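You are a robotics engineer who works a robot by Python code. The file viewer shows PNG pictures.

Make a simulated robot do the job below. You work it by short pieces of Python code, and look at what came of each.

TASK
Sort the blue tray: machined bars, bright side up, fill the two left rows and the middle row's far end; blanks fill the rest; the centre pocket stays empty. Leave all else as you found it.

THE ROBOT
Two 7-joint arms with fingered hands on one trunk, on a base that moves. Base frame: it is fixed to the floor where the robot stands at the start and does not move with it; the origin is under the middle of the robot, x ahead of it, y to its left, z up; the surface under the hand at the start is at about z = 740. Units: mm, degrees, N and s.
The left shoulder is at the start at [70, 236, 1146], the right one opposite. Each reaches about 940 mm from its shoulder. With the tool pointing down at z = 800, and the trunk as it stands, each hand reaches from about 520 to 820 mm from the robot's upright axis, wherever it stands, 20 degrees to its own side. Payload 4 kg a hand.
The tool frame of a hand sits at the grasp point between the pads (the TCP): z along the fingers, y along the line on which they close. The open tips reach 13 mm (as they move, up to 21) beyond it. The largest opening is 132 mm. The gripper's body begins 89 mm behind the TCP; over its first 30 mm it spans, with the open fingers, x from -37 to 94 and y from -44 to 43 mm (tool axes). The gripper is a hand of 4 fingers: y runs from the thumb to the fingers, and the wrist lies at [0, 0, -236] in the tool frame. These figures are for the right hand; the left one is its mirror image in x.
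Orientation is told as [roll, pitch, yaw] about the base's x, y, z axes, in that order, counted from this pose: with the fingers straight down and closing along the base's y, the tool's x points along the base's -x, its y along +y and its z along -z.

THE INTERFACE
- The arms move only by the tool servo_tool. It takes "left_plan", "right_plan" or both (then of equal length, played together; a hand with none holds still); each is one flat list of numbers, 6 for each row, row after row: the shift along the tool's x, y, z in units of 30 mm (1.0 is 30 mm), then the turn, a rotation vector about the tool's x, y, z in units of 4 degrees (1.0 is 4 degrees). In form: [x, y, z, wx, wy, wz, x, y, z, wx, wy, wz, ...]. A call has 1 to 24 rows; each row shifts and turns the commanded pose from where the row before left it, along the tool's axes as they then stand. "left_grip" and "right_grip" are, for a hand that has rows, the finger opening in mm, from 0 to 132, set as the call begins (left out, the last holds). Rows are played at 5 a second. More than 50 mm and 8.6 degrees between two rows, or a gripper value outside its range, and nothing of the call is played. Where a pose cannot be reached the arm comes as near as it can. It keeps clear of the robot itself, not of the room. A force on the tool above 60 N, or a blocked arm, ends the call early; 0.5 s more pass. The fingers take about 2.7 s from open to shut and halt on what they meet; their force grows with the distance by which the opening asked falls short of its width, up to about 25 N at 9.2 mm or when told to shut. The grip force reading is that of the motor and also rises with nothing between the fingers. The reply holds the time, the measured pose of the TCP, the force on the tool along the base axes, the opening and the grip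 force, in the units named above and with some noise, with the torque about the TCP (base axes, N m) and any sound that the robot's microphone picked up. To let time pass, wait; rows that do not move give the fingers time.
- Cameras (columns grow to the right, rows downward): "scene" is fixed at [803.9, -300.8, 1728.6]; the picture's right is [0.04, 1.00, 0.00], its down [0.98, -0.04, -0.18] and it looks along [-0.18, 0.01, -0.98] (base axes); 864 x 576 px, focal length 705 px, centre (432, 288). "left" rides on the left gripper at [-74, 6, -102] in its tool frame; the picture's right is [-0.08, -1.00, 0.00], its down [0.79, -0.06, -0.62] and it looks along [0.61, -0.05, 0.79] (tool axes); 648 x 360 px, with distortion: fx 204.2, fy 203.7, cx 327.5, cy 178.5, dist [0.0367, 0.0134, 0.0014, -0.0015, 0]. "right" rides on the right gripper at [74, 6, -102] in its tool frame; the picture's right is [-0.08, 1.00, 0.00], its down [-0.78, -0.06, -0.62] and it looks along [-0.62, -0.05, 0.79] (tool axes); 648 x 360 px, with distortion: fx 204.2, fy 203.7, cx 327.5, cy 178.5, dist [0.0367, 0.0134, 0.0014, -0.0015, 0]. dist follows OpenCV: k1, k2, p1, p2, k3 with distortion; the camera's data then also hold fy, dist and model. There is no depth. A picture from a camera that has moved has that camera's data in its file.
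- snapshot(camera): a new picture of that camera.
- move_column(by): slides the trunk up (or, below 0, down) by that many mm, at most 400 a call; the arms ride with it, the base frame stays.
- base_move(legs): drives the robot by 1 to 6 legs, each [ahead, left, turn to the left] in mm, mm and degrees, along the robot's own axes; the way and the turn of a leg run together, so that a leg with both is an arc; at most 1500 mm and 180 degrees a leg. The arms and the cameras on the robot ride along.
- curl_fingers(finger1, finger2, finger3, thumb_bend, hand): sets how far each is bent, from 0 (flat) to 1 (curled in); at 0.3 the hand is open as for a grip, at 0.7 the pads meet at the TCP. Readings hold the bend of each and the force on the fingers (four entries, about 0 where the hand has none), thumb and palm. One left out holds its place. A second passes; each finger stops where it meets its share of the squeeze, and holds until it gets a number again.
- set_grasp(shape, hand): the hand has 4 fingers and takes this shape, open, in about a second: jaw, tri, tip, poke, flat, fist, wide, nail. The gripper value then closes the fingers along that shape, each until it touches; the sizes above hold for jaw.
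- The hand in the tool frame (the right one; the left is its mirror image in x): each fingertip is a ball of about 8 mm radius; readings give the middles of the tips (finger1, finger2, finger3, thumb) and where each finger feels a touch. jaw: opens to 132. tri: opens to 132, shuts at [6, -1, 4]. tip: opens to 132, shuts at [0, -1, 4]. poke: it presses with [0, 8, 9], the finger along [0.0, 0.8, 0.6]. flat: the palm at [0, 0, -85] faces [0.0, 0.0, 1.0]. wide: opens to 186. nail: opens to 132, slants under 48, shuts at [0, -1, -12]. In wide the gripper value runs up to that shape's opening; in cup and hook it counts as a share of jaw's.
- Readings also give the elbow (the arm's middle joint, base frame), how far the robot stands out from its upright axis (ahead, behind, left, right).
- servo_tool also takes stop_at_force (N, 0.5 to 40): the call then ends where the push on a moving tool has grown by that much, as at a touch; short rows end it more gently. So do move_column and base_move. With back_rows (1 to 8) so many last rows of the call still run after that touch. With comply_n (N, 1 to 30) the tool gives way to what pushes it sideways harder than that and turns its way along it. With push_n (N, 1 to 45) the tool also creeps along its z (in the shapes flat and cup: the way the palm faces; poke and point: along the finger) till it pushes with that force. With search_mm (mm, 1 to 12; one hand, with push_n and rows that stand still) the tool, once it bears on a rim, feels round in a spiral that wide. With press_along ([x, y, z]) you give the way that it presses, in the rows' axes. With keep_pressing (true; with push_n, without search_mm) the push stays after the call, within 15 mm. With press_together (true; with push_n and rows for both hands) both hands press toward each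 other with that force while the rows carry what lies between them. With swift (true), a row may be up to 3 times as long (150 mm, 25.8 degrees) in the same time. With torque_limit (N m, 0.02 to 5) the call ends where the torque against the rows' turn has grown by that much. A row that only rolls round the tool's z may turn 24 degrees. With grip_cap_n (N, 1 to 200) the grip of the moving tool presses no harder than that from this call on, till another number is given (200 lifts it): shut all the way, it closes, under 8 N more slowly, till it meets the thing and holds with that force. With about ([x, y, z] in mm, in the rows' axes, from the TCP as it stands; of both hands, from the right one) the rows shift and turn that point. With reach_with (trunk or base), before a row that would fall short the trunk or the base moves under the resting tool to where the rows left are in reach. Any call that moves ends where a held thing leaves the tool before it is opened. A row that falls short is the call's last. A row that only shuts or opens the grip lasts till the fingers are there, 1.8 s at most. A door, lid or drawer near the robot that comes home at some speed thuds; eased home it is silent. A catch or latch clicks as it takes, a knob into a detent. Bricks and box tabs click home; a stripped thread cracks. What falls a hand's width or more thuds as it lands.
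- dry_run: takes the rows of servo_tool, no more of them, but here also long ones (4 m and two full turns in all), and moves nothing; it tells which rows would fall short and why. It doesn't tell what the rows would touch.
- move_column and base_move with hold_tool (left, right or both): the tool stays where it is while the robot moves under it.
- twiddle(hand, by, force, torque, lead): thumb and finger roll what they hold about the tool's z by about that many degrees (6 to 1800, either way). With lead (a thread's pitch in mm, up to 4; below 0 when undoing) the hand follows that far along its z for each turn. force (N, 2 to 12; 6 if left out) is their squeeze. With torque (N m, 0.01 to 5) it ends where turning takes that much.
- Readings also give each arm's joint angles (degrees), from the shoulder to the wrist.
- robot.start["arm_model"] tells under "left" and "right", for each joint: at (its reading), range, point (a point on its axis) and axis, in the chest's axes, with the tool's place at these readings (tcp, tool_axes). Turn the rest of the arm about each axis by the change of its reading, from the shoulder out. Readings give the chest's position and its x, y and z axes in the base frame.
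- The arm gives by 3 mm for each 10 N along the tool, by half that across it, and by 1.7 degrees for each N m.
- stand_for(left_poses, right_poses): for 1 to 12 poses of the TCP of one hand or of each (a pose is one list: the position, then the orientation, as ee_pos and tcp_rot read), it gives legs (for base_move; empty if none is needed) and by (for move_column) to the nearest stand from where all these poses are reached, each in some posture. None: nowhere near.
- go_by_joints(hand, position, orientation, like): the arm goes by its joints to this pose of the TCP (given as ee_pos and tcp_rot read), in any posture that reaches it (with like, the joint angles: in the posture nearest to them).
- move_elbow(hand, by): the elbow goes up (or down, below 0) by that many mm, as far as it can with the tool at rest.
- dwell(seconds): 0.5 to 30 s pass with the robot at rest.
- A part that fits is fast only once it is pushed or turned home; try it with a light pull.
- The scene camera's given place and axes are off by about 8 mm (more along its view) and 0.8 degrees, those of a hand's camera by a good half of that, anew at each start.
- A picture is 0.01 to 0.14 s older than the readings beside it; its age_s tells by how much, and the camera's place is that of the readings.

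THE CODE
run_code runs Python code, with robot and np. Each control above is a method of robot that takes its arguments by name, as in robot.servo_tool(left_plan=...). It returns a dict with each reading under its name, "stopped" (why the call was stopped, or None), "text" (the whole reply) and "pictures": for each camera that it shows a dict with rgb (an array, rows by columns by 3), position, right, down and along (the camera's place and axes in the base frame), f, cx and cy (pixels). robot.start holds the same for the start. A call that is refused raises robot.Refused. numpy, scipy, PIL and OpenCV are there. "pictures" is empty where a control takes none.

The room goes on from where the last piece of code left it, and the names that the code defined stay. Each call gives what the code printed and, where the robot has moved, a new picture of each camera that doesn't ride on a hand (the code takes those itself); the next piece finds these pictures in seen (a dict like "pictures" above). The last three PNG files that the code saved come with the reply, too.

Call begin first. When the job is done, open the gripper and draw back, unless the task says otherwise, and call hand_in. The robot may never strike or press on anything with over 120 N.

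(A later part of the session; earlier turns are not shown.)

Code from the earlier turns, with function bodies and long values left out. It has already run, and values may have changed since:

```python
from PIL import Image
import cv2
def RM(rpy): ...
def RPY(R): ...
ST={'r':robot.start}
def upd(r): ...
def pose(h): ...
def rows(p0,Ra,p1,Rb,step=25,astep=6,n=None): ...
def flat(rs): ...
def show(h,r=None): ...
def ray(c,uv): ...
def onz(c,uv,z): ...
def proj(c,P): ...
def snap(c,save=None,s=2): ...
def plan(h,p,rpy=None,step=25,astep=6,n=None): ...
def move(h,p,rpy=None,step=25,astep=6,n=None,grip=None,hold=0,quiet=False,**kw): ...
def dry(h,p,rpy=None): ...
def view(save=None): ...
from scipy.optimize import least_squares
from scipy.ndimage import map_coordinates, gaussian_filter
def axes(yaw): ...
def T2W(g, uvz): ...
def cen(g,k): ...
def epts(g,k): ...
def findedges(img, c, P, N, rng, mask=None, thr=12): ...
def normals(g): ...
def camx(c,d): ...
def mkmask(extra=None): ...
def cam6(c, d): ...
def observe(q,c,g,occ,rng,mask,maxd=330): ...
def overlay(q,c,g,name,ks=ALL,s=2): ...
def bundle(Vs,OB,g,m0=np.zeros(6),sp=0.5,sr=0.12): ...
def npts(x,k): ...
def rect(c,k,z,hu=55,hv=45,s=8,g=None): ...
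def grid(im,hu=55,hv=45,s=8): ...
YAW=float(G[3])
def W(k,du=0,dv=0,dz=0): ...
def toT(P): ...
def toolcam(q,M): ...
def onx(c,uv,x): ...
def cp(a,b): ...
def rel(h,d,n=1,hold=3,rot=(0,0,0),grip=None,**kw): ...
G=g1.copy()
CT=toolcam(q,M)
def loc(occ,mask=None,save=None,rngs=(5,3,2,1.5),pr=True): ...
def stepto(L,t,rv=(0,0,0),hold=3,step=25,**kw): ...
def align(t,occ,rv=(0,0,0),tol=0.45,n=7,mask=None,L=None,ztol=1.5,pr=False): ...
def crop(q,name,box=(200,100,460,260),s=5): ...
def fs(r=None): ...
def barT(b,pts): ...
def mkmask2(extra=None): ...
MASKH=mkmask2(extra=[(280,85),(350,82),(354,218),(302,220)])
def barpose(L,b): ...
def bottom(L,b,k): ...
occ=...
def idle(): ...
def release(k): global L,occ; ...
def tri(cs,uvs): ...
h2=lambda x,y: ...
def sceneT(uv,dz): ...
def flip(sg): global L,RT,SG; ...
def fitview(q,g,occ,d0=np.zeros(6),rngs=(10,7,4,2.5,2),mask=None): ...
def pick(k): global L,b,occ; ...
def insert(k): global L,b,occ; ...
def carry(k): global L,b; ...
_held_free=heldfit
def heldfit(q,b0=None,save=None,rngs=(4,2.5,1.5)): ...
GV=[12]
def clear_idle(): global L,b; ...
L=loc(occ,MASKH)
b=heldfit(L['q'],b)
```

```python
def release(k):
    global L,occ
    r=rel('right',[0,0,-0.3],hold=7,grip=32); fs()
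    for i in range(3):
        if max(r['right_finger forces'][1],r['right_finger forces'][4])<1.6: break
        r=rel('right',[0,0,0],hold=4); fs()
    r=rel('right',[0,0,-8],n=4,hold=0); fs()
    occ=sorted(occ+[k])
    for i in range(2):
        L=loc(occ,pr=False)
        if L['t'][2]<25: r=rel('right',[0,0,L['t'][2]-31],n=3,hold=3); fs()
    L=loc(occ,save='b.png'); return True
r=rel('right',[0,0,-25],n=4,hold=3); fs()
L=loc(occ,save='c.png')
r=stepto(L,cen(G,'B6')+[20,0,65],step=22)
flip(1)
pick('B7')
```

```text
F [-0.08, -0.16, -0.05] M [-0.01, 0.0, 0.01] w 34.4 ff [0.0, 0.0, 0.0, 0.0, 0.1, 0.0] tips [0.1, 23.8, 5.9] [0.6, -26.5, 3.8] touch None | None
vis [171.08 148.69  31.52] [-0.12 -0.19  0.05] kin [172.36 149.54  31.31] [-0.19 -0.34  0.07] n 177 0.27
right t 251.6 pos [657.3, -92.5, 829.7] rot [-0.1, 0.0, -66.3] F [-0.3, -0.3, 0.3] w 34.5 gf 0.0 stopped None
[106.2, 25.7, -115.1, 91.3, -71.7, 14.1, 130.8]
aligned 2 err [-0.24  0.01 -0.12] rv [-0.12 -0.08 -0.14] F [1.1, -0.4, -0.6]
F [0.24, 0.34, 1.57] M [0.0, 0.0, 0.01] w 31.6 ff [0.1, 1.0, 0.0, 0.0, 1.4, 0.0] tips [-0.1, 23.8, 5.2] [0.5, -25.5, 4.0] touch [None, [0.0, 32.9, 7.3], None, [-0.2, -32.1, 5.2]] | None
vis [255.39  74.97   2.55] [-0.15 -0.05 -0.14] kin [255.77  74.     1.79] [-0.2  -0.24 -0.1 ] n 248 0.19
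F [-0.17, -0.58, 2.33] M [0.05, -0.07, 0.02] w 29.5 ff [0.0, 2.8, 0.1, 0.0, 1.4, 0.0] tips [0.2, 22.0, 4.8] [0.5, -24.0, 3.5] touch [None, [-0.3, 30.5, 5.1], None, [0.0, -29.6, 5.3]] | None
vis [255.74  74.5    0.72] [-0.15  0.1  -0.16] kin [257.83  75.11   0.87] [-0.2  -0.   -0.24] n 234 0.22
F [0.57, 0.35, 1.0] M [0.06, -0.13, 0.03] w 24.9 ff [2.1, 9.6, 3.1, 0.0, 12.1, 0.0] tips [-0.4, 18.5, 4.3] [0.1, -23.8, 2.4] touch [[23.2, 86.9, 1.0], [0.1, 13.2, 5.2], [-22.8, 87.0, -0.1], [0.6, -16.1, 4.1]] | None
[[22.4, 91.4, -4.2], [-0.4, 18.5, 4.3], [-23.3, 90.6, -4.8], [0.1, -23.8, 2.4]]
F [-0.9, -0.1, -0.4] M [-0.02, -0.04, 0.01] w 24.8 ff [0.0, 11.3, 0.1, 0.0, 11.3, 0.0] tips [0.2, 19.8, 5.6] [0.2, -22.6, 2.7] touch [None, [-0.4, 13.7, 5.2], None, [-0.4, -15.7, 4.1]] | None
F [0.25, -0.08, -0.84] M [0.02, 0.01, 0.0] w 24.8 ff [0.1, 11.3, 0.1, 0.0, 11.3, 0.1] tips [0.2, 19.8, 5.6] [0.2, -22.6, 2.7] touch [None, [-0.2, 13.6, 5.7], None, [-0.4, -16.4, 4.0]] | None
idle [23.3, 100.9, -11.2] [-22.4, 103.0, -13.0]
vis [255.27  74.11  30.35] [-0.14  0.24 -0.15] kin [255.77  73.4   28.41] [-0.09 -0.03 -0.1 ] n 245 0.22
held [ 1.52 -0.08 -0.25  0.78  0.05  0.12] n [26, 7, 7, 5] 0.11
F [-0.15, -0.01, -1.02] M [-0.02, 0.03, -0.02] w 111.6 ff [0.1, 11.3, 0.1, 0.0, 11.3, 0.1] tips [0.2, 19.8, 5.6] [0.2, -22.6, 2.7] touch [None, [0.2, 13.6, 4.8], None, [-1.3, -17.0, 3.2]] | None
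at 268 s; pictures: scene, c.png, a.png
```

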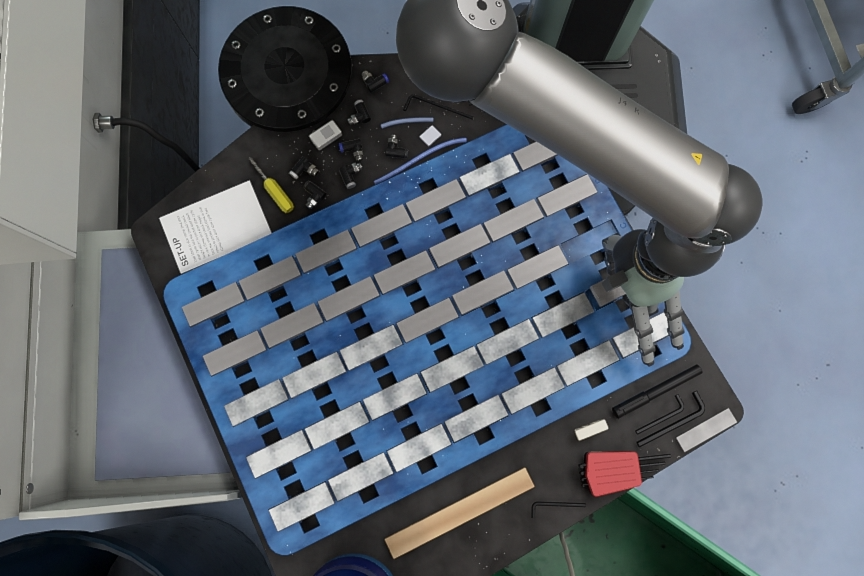

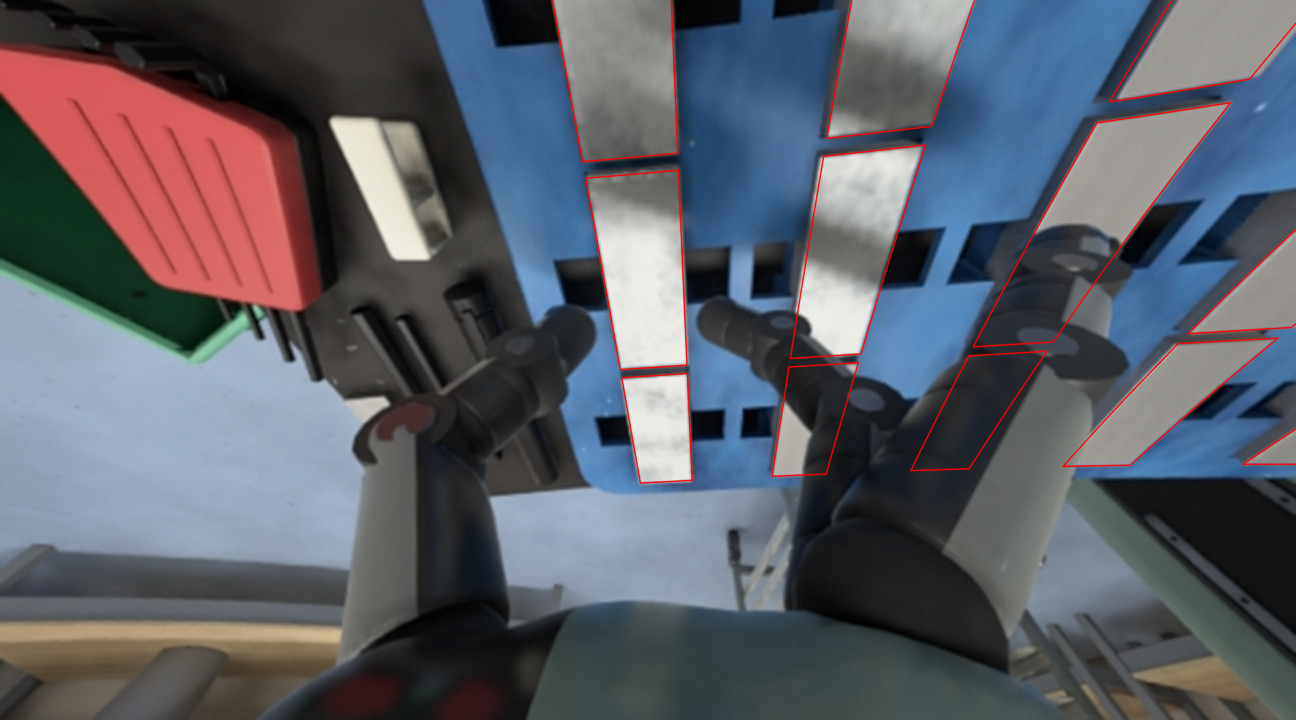

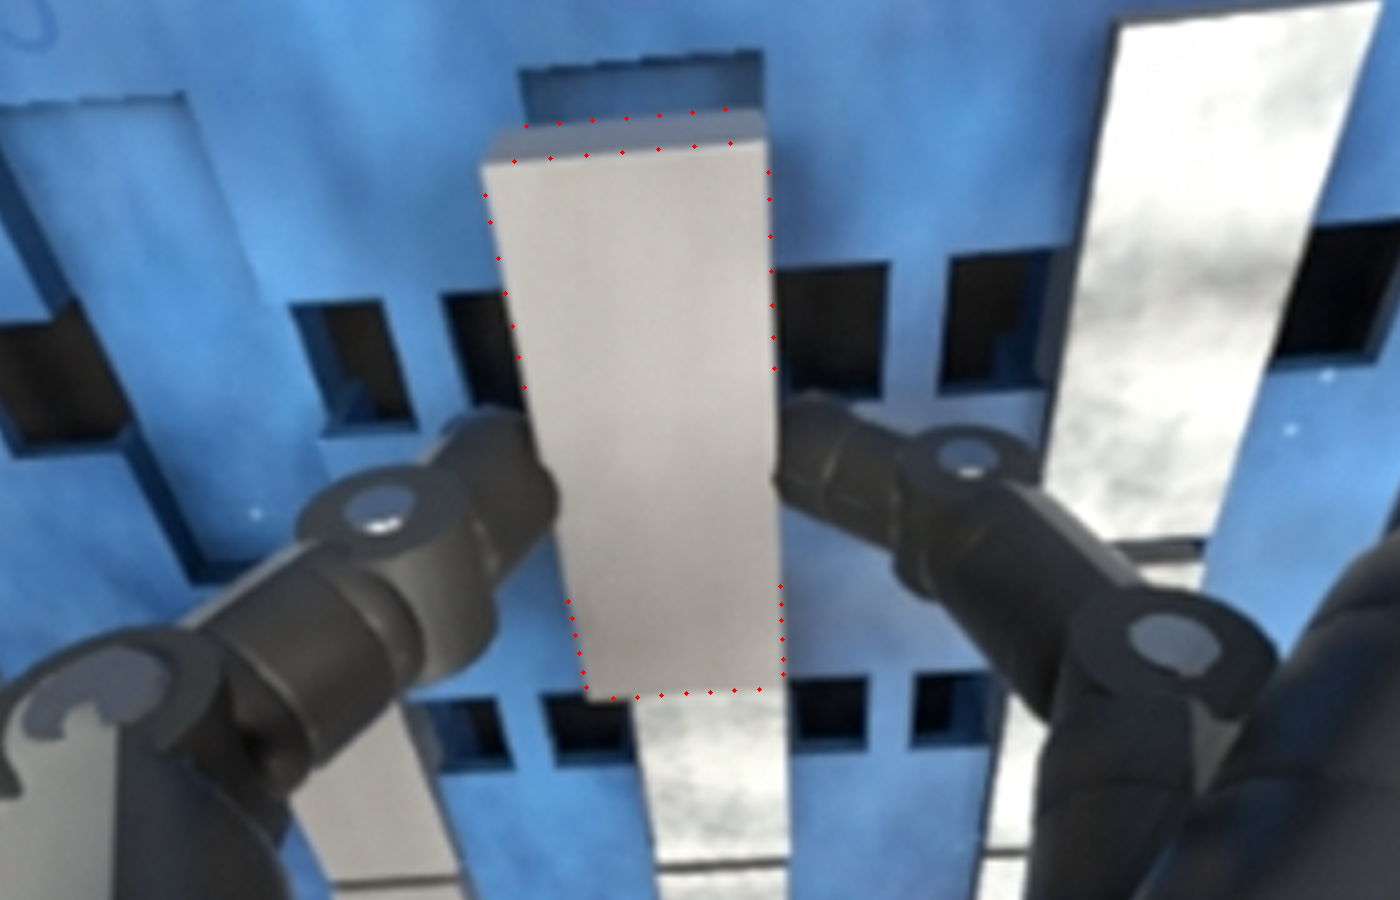

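```python
GV[0]=12
carry('C7'); assert clear_idle()
print(insert('C7'))
```

```text
F [-0.28, 0.14, -0.82] M [0.02, -0.01, -0.04] w 111.1 ff [0.0, 11.4, 0.0, 0.1, 11.4, 0.0] tips [0.2, 19.8, 5.6] [0.2, -22.6, 2.7] touch [None, [-0.1, 14.2, 4.7], None, [-0.6, -15.7, 4.1]] | None
vis [257.89  -0.16  28.05] [-0.02 -0.42 -0.19] kin [258.2   -0.37  26.41] [ 0.05 -0.55 -0.11] n 227 0.19
aligned 3 err [-0.76  0.51  0.61] rv [-0.08  0.   -0.17] F [-0.1, -0.5, -1.4]
held [ 1.53 -0.09 -0.42  0.96 -0.38  0.15] n [26, 7, 7, 0] 0.06
[[23.3, 100.9, -11.2], [0.2, 19.8, 5.6], [-23.6, 104.5, -14.9], [0.2, -22.6, 2.7]]
aligned 5 err [-0.26  0.3  -0.2 ] rv [-0.29 -0.23 -0.2 ] F [-0.4, 0.6, -1.0]
held [ 1.55 -0.09 -0.26  1.49 -0.15  0.18] n [26, 7, 7, 1] 0.1
bottom [-0.24  0.18 -2.77]
F [-0.12, -0.17, -1.16] M [0.02, -0.01, 0.01] w 111.1 ff [0.0, 11.3, 0.0, 0.0, 11.4, 0.0] tips [0.2, 19.8, 5.6] [0.2, -22.6, 2.7] touch [None, [-0.6, 13.8, 4.8], None, [0.1, -16.6, 4.1]] | None
vis [254.86  -0.22   6.16] [-0.34 -0.22 -0.26] kin [254.78  -1.03   5.52] [-0.2  -0.34 -0.3 ] n 213 0.19
held(in) [ 1.39 -0.04 -0.23  2.32 -0.77  0.07] n [26, 7, 1] 0.09
bottom [-0.79 -0.68 -5.61] [ 1.97 -1.   -0.19]
F [0.32, 0.42, 1.55] M [0.01, -0.02, -0.01] w 111.2 ff [0.0, 11.7, 0.0, 0.1, 11.1, 0.0] tips [0.2, 19.8, 5.6] [0.2, -22.6, 2.7] touch [None, [-0.3, 13.4, 5.1], None, [-0.1, -15.7, 3.8]] | None
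vis [255.25   0.5    0.28] [-0.48 -0.18 -0.36] kin [255.26  -0.09  -0.28] [-0.32 -0.35 -0.19] n 182 0.2
held(in) [ 1.45 -0.08 -0.43  0.8   0.43  0.11] n [26, 7, 7] 0.07
bar [-0.13  0.4   0.7 ] [ 0.32  0.25 -0.25]
F [-1.06, 1.08, 2.55] M [0.02, -0.03, -0.01] w 30.8 ff [0.0, 6.0, 0.0, 0.0, 5.7, 0.0] tips [0.4, 21.6, 4.8] [0.7, -25.5, 3.3] touch [None, [0.0, 30.0, 6.0], None, [0.3, -33.4, 4.5]] | None
F [-1.29, 0.63, 4.04] M [0.05, -0.02, -0.02] w 30.7 ff [0.0, 7.8, 0.0, 0.0, 6.2, 0.1] tips [0.0, 22.0, 5.9] [0.7, -25.5, 3.3] touch [None, [-0.5, 31.7, 4.9], None, [0.2, -32.3, 4.2]] | None
F [-1.45, 0.4, 4.8] M [0.06, -0.08, 0.0] w 30.9 ff [0.1, 8.8, 0.0, 0.1, 7.0, 0.0] tips [0.0, 22.0, 5.9] [0.7, -25.5, 3.3] touch [None, [-0.4, 32.2, 5.0], None, [-0.4, -34.3, 5.7]] | None
F [-2.2, 0.03, 5.32] M [0.06, -0.08, -0.01] w 31.5 ff [0.0, 9.7, 0.0, 0.1, 7.1, 0.0] tips [0.0, 22.0, 5.9] [0.7, -25.5, 3.3] touch [None, [-0.1, 31.8, 6.1], None, [0.1, -33.3, 5.1]] | None
F [-0.3, 0.0, 0.8] M [-0.02, 0.01, -0.03] w 30.8 ff [0.0, 0.3, 0.0, 0.1, 0.6, 0.1] tips [-0.5, 20.3, 4.2] [-0.1, -24.4, 3.1] touch [None, None, None, [0.0, -15.1, 5.8]] | None
F [-0.3, -0.21, -0.21] M [0.0, -0.02, 0.02] w 32.4 ff [0.0, 0.0, 0.1, 0.0, 0.0, 0.1] tips [0.2, 24.0, 4.5] [-0.6, -24.3, 2.6] touch None | None
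vis [255.11   0.29  30.78] [-0.34 -0.18 -0.23] kin [255.22   0.18  29.78] [-0.21 -0.32 -0.16] n 268 0.21
True
at 289 s; pictures: scene, a.png, b.png
```

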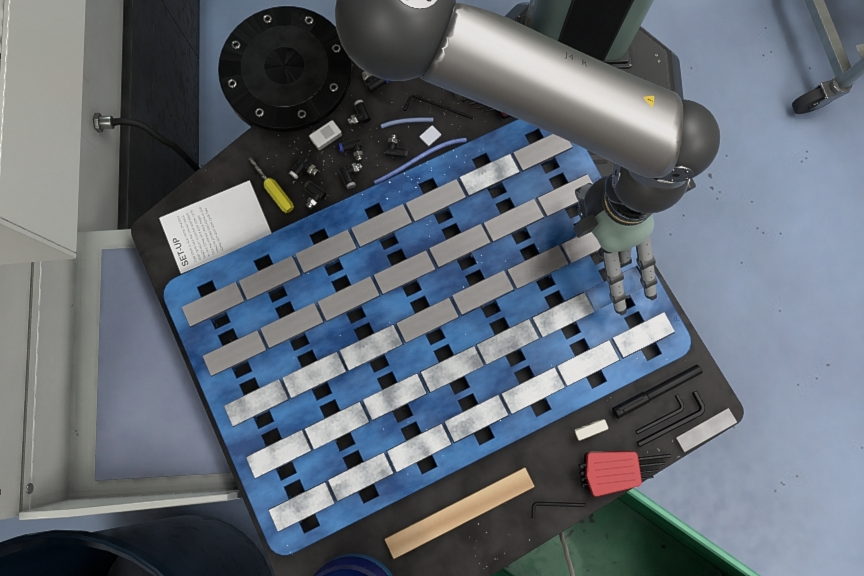

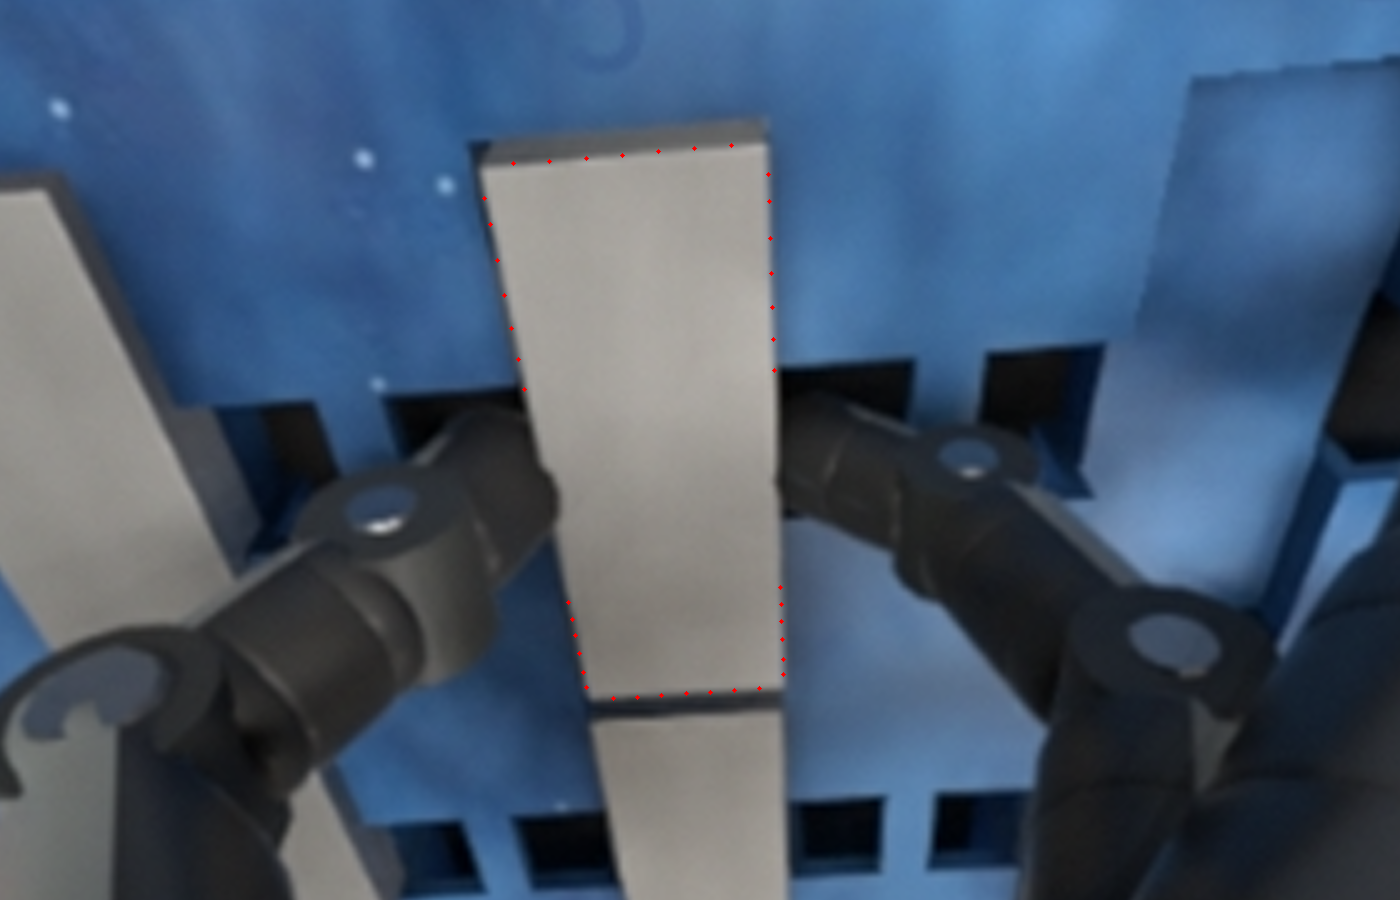

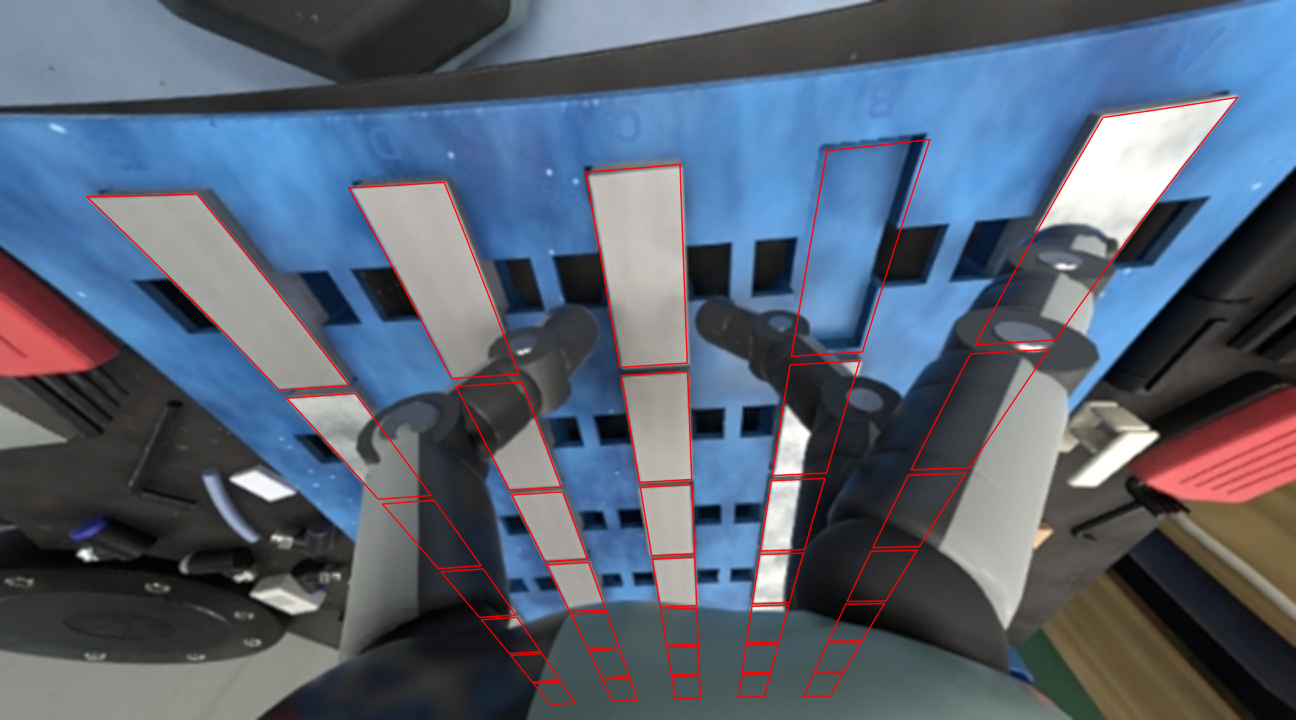

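```python
def release(k):
    global L,occ
    r=rel('right',[0,0,-0.8],hold=5,grip=32); fs()
    for i in range(3):
        t=r.get('right_touch') or [None]*4
        on=[j for j,f in ((1,1),(3,4)) if t[j] is not None and abs(t[j][1])<20 and r['right_finger forces'][f]>1.2]
        if not on: break
        r=rel('right',[0,0,0],hold=2); fs()
    r=rel('right',[0,0,-8],n=4,hold=0); fs()
    occ=sorted(occ+[k])
    for i in range(2):
        L=loc(occ,pr=False)
        if L['t'][2]<25: r=rel('right',[0,0,L['t'][2]-31],n=3,hold=3); fs()
    L=loc(occ,save='b.png'); return True
print(dry('right',W('E6'),[0,0,YAW]).split('\n')[0])
pick('E6'); GV[0]=12
carry('B7'); b=heldfit(L['q'],save='b.png'); print(barpose(L,b),bottom(L,b,'B7'))
```

```text
every row is in reach
aligned 2 err [ 0.51 -0.59  0.48] rv [-0.1  -0.18 -0.16] F [-0.5, -0.2, 0.2]
F [1.17, 0.44, 1.0] M [-0.02, 0.01, 0.01] w 31.6 ff [0.0, 0.0, 0.1, 0.0, 2.4, 0.0] tips [-0.3, 25.4, 5.2] [-0.6, -24.9, 3.3] touch [None, None, None, [0.7, -32.9, 6.5]] | None
vis [ 170.56 -150.14    2.64] [-0.11 -0.2  -0.14] kin [ 170.66 -151.23    3.14] [-0.21 -0.21 -0.21] n 172 0.22
F [1.38, -0.03, 3.08] M [-0.01, 0.02, 0.03] w 29.5 ff [0.1, 1.1, 0.1, 0.0, 3.3, 0.0] tips [0.5, 23.0, 4.7] [-0.7, -23.9, 4.1] touch [None, [-0.6, 32.2, 6.1], None, [0.0, -32.2, 5.4]] | None
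vis [ 171.5  -149.52    0.99] [-0.08 -0.17 -0.16] kin [ 171.49 -150.88    0.2 ] [-0.13 -0.18 -0.17] n 171 0.21
F [0.91, 0.14, 1.02] M [0.11, -0.21, -0.01] w 25.7 ff [2.8, 10.1, 1.9, 0.0, 12.2, 0.0] tips [0.0, 20.0, 4.9] [-0.4, -22.0, 2.6] touch [[22.4, 88.3, 1.5], [0.1, 15.1, 4.5], [-23.1, 87.5, 1.1], [0.3, -15.1, 3.0]] | None
[[23.3, 91.7, -3.6], [0.0, 20.0, 4.9], [-23.1, 91.4, -4.2], [-0.4, -22.0, 2.6]]
F [0.9, -0.9, -1.2] M [0.0, -0.01, 0.0] w 25.0 ff [0.0, 11.1, 0.0, 0.1, 11.1, 0.0] tips [0.0, 20.0, 4.9] [-0.4, -22.0, 2.6] touch [None, [0.1, 15.3, 4.9], None, [0.1, -14.9, 3.2]] | None
F [-0.27, 0.11, -0.64] M [-0.01, -0.01, 0.01] w 25.0 ff [0.0, 11.1, 0.0, 0.0, 11.1, 0.1] tips [0.0, 20.0, 4.9] [-0.4, -22.0, 2.6] touch [None, [0.8, 15.2, 4.9], None, [-0.8, -14.9, 3.8]] | None
idle [23.8, 103.2, -12.8] [-23.4, 98.4, -8.4]
vis [ 171.1  -148.79   30.1 ] [-0.07 -0.2  -0.17] kin [ 170.68 -149.68   29.88] [-0.19 -0.16 -0.11] n 189 0.21
held [-0.34  0.34 -0.38  1.24  0.73  0.45] n [26, 7, 7, 5] 0.09
F [-0.01, -0.1, -0.84] M [0.0, -0.04, 0.0] w 113.7 ff [0.0, 11.1, 0.0, 0.0, 11.1, 0.2] tips [0.0, 20.0, 4.9] [-0.4, -22.0, 2.6] touch [None, [-0.6, 15.2, 5.5], None, [0.1, -14.8, 2.2]] | None
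F [-0.03, -0.12, -0.94] M [0.02, -0.02, 0.0] w 113.9 ff [0.0, 11.1, 0.1, 0.0, 11.1, 0.0] tips [0.0, 20.0, 4.9] [-0.4, -22.0, 2.6] touch [None, [0.8, 14.8, 5.1], None, [-0.3, -14.6, 4.2]] | None
vis [255.2   72.78  30.7 ] [-0.51  0.46 -0.24] kin [255.22  71.95  30.29] [-0.4   0.13 -0.17] n 245 0.23
aligned 2 err [0.29 0.24 0.86] rv [0.04 0.   0.27] F [0.1, 0.0, -1.3]
held [-0.37  0.38 -0.8   0.12  0.18  0.37] n [26, 7, 7, 5] 0.09
[[23.8, 103.2, -12.8], [0.0, 20.0, 4.9], [-23.2, 97.7, -7.5], [-0.4, -22.0, 2.6]]
held [-0.37  0.38 -0.8   0.12  0.18  0.37] n [26, 7, 7, 5] 0.09
(array([257.08512184,  74.97825572,  16.65499404]), array([0.16554541, 0.18560781, 0.63682107])) [0.29888359 0.24594943 4.65496734]
at 313 s; pictures: scene, a.png, b.png
```

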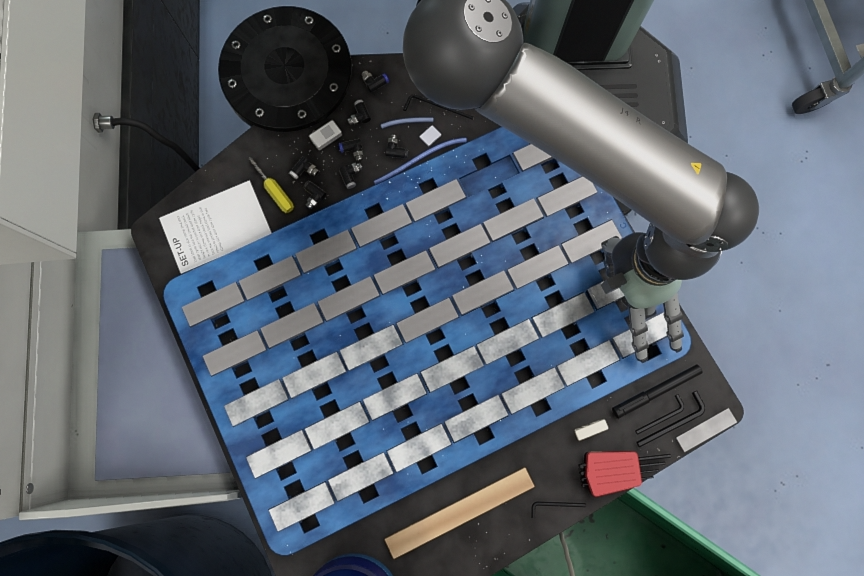

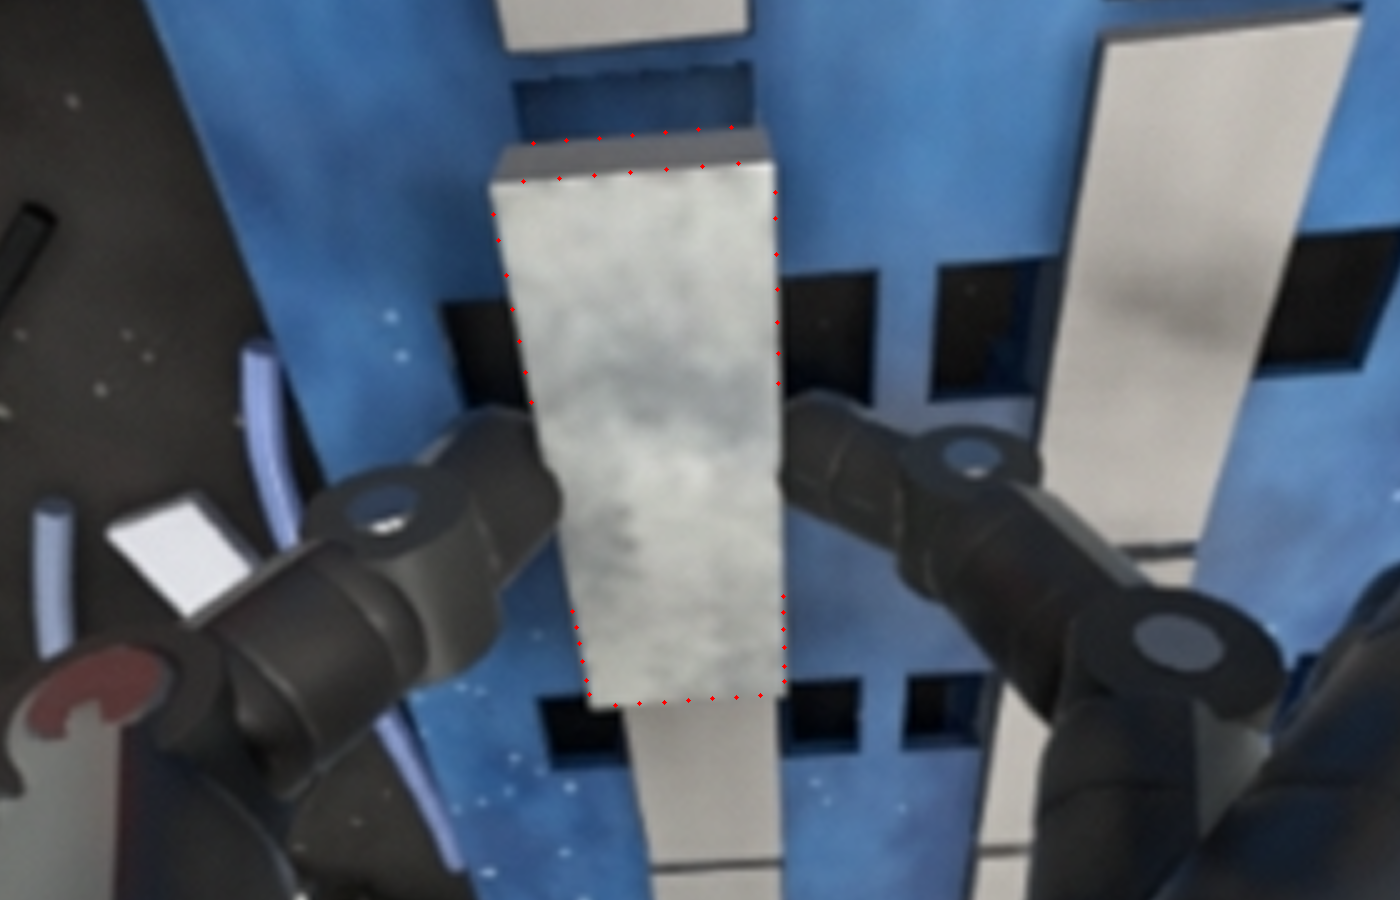

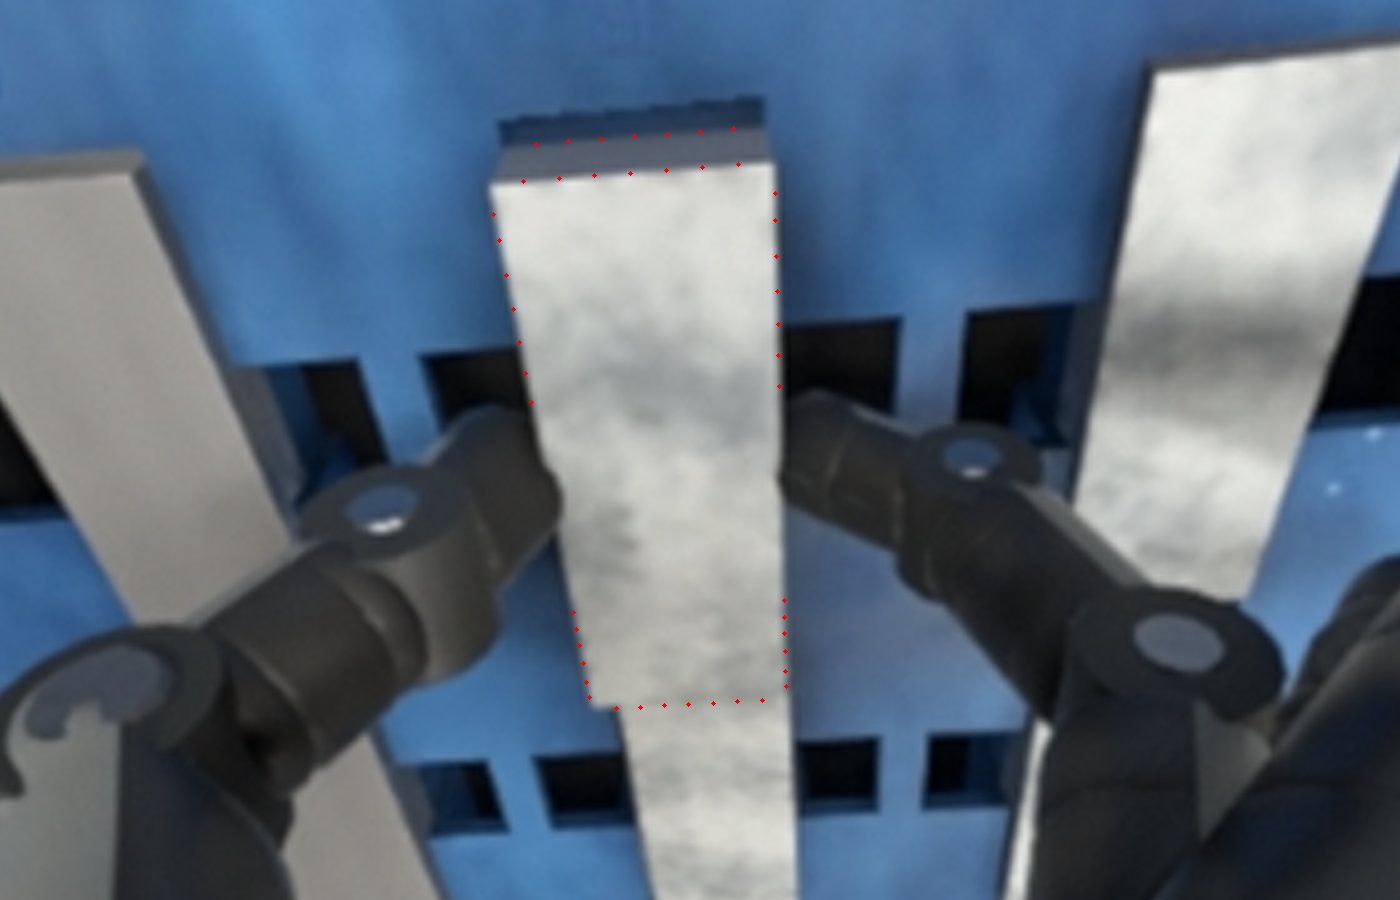

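```python
assert clear_idle()
print(insert('B7'))
```

```text
aligned 5 err [ 0.19 -0.08  0.76] rv [-0.23  0.16 -0.24] F [0.2, 0.9, 0.3]
held [-0.42  0.35 -0.19  1.27  0.9   0.46] n [26, 7, 7, 3] 0.09
bottom [ 0.32 -0.31 -2.24]
F [-0.11, -0.33, -0.38] M [-0.01, 0.03, 0.02] w 113.9 ff [0.0, 11.1, 0.0, 0.0, 11.1, 0.0] tips [0.0, 20.0, 4.9] [-0.4, -22.0, 2.6] touch [None, [0.1, 15.3, 5.0], None, [-0.7, -14.6, 4.0]] | None
vis [256.94  73.83   5.91] [-0.21  0.17 -0.23] kin [257.57  73.88   4.82] [-0.16 -0.12 -0.21] n 212 0.23
held(in) [-0.48  0.32 -0.04  1.45  0.82  0.47] n [26, 7, 3] 0.07
bottom [-0.16 -0.81 -6.05] [1.24 0.99 0.24]
F [0.16, 0.79, 1.48] M [0.05, 0.0, -0.01] w 113.7 ff [0.1, 11.5, 0.0, 0.0, 11.2, 0.0] tips [0.0, 20.0, 4.9] [-0.4, -22.0, 2.6] touch [None, [-0.4, 15.2, 5.1], None, [0.5, -15.7, 2.9]] | None
vis [257.01  74.71   0.24] [-0.17  0.17 -0.13] kin [258.67  74.47  -0.45] [-0.12 -0.06 -0.14] n 183 0.21
held(in) [-0.49  0.34 -0.45  0.84  0.15  0.44] n [26, 7, 7] 0.07
bar [-0.31  0.35  0.69] [0.67 0.32 0.3 ]
F [-0.02, -0.89, 2.52] M [0.04, -0.05, 0.03] w 31.9 ff [0.0, 6.1, 0.0, 0.1, 5.3, 0.1] tips [-0.9, 21.6, 3.8] [-0.1, -23.6, 2.7] touch [None, [-0.1, 30.5, 4.0], None, [0.9, -32.3, 3.8]] | None
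F [1.2, 0.3, 0.0] M [0.0, -0.03, 0.0] w 36.2 ff [0.0, 0.1, 0.1, 0.0, 1.3, 0.1] tips [0.6, 28.0, 5.9] [0.1, -28.1, 3.9] touch [None, None, None, [-0.3, -33.8, 11.2]] | None
F [0.2, -0.1, 0.7] M [0.04, 0.02, -0.01] w 32.6 ff [0.1, 0.0, 0.0, 0.0, 0.0, 0.0] tips [0.5, 24.7, 5.3] [-0.1, -25.4, 2.9] touch None | stopped in row 2 (right hand): the held thing left the tool; the commanded pose is now the measured one
F [0.29, 0.02, 0.13] M [0.03, 0.01, 0.02] w 31.9 ff [0.0, 0.1, 0.0, 0.1, 0.1, 0.0] tips [-0.7, 24.0, 4.8] [-0.6, -25.2, 4.0] touch None | None
vis [258.58  73.48  32.3 ] [-0.16  0.18 -0.23] kin [259.08  73.07  31.16] [ 0.07 -0.05 -0.19] n 266 0.24
True
at 326 s; pictures: scene, a.png, b.png
```

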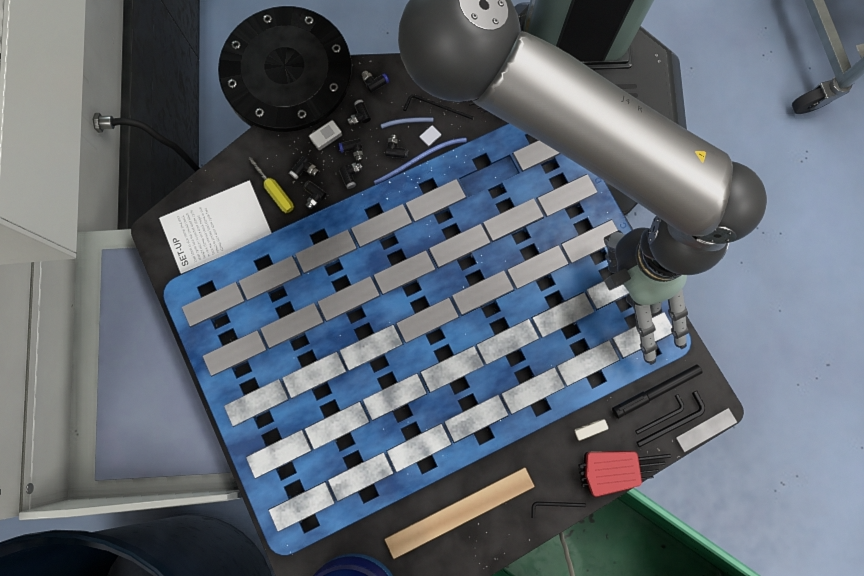

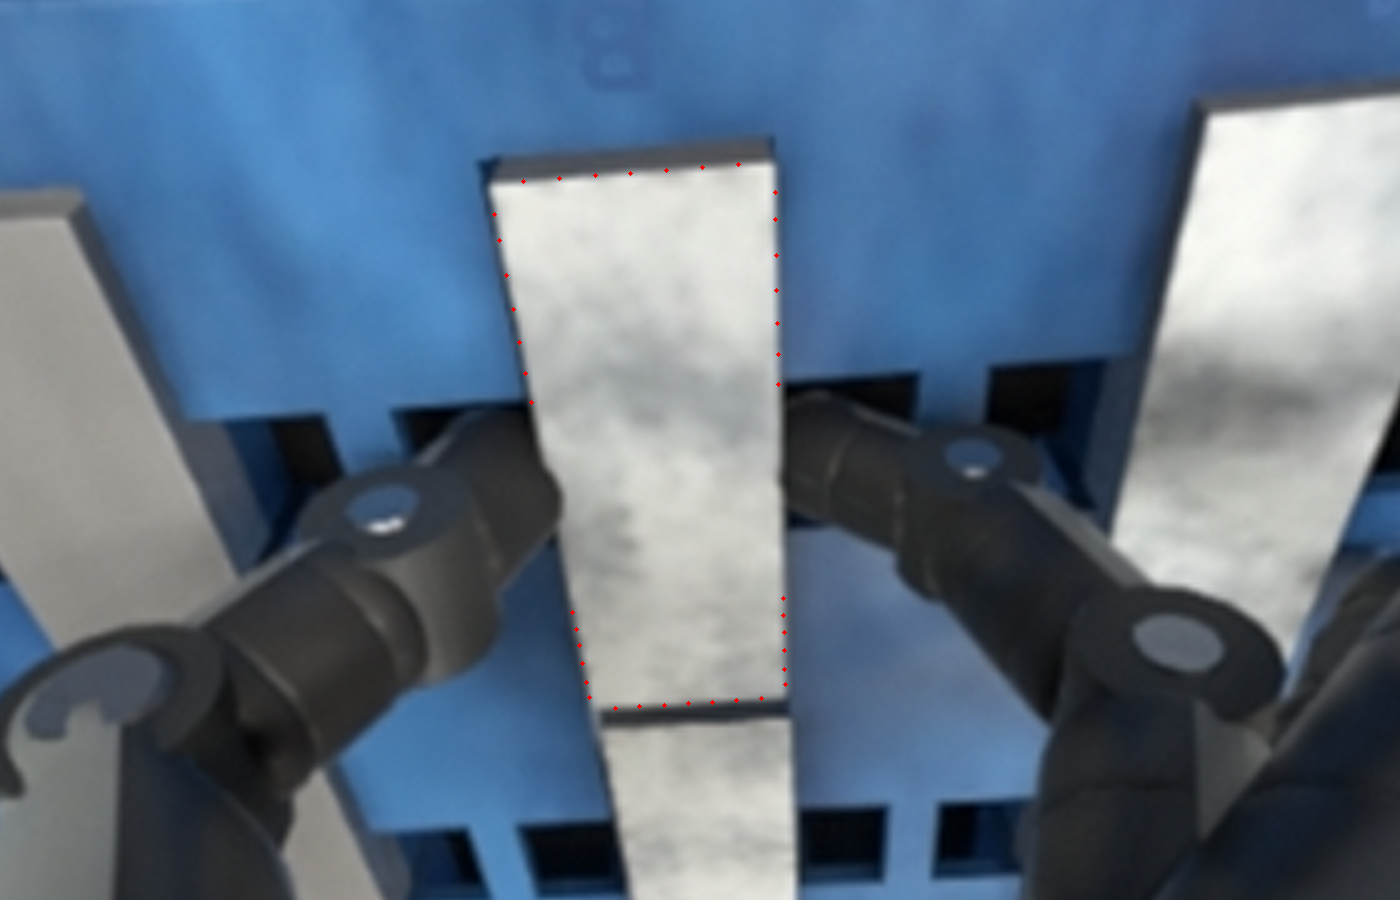

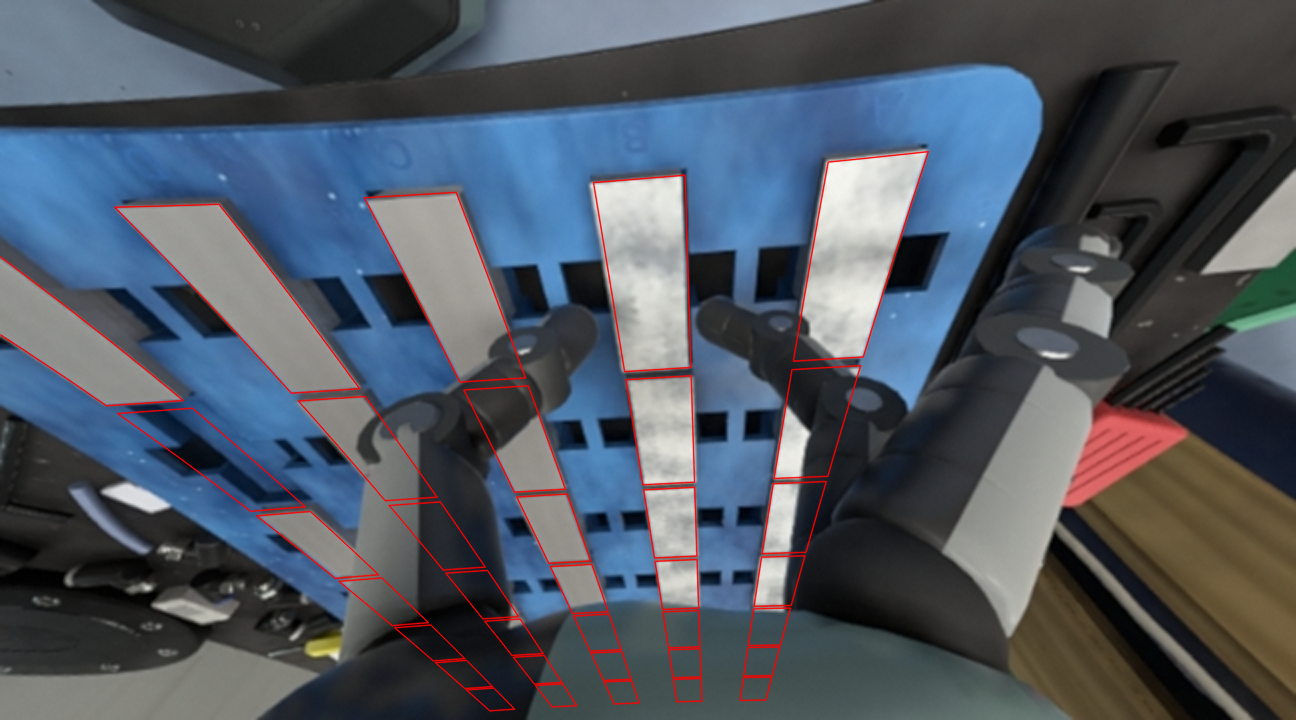

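```python
pick('C4'); GV[0]=12
carry('E6'); b=heldfit(L['q'],save='b.png'); print(barpose(L,b),bottom(L,b,'E6'))
```

```text
aligned 4 err [ 0.37 -0.05  0.58] rv [0.09 0.17 0.22] F [0.0, 0.4, 0.1]
F [-0.65, 0.03, 0.72] M [0.0, 0.0, 0.03] w 32.5 ff [0.1, 0.8, 0.1, 0.0, 0.1, 0.0] tips [0.0, 23.8, 4.8] [0.5, -25.9, 3.7] touch [None, [0.4, 31.9, 8.2], None, None] | None
vis [-0.1   0.58  3.06] [-0.04  0.1   0.12] kin [-0.08  1.37  3.89] [0.07 0.08 0.07] n 281 0.25
F [-0.41, 0.08, 1.95] M [0.0, -0.04, 0.01] w 31.0 ff [0.0, 3.2, 0.0, 0.0, 0.9, 0.1] tips [-0.4, 22.2, 5.8] [0.2, -24.3, 3.1] touch [None, [0.3, 30.6, 5.2], None, [0.4, -27.8, 3.9]] | None
vis [-0.24 -0.32  0.3 ] [-0.13  0.01  0.05] kin [-0.1   0.02 -0.72] [-0.03  0.01  0.11] n 257 0.22
F [0.25, 0.2, 1.29] M [0.07, -0.2, 0.02] w 28.3 ff [2.4, 9.3, 2.5, 0.0, 11.0, 0.0] tips [-0.2, 21.1, 4.5] [-0.7, -23.3, 3.1] touch [[22.5, 87.1, 0.6], [-0.5, 14.4, 3.8], [-23.2, 87.5, 0.8], [0.3, -16.8, 2.3]] | None
[[23.1, 92.2, -3.1], [-0.2, 21.1, 4.5], [-22.5, 91.7, -4.2], [-0.7, -23.3, 3.1]]
F [-0.1, 0.1, -0.6] M [0.03, 0.0, -0.02] w 27.8 ff [0.1, 9.9, 0.0, 0.0, 9.8, 0.0] tips [-0.2, 21.1, 4.5] [-0.2, -21.4, 2.7] touch [None, [-0.1, 15.3, 3.6], None, [-0.1, -14.7, 3.0]] | None
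F [-0.32, 0.15, -0.77] M [-0.02, 0.0, 0.01] w 27.8 ff [0.0, 10.0, 0.1, 0.0, 9.9, 0.1] tips [-0.2, 21.1, 4.5] [-0.2, -21.4, 2.7] touch [None, [0.2, 15.6, 3.8], None, [0.2, -15.6, 3.4]] | None
idle [23.5, 103.1, -11.8] [-23.3, 103.1, -12.8]
vis [ 0.29 -0.81 30.62] [0.06 0.25 0.25] kin [-0.31 -1.21 30.12] [0.01 0.05 0.21] n 300 0.21
held [ 0.06  0.11 -0.49  1.17  0.41 -0.22] n [26, 7, 7, 6] 0.11
F [-0.13, 0.11, -0.79] M [-0.02, 0.02, 0.02] w 113.0 ff [0.0, 9.7, 0.0, 0.0, 9.8, 0.0] tips [-0.2, 21.1, 4.5] [-0.2, -21.4, 2.7] touch [None, [0.1, 14.5, 4.0], None, [0.7, -15.8, 2.9]] | None
F [-0.27, -0.2, -0.79] M [0.04, 0.04, 0.04] w 115.3 ff [0.1, 9.6, 0.1, 0.0, 9.6, 0.0] tips [-0.2, 21.1, 4.5] [-0.2, -21.4, 2.7] touch [None, [0.6, 15.2, 4.0], None, [-0.1, -15.1, 3.6]] | None
vis [ 170.52 -148.31   26.8 ] [ 0.12  0.01 -0.32] kin [ 170.4  -148.73   26.44] [-0.12  0.03 -0.31] n 190 0.19
aligned 2 err [-0.88  0.82  1.4 ] rv [-0.26 -0.16  0.16] F [-0.7, -0.5, -1.1]
held [ 0.07  0.09 -0.59  0.61  0.25 -0.18] n [26, 7, 7, 1] 0.08
[[22.7, 103.7, -14.3], [-0.2, 21.1, 4.5], [-22.4, 103.6, -14.0], [-0.2, -21.4, 2.7]]
held [ 0.07  0.09 -0.59  0.61  0.25 -0.18] n [26, 7, 7, 1] 0.08
(array([ 170.34595299, -148.60039356,   16.9897407 ]), array([ 0.34853416,  0.09020793, -0.01917195])) [-0.85171419  0.72253502  4.99063997]
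at 351 s; pictures: scene, a.png, b.png
```

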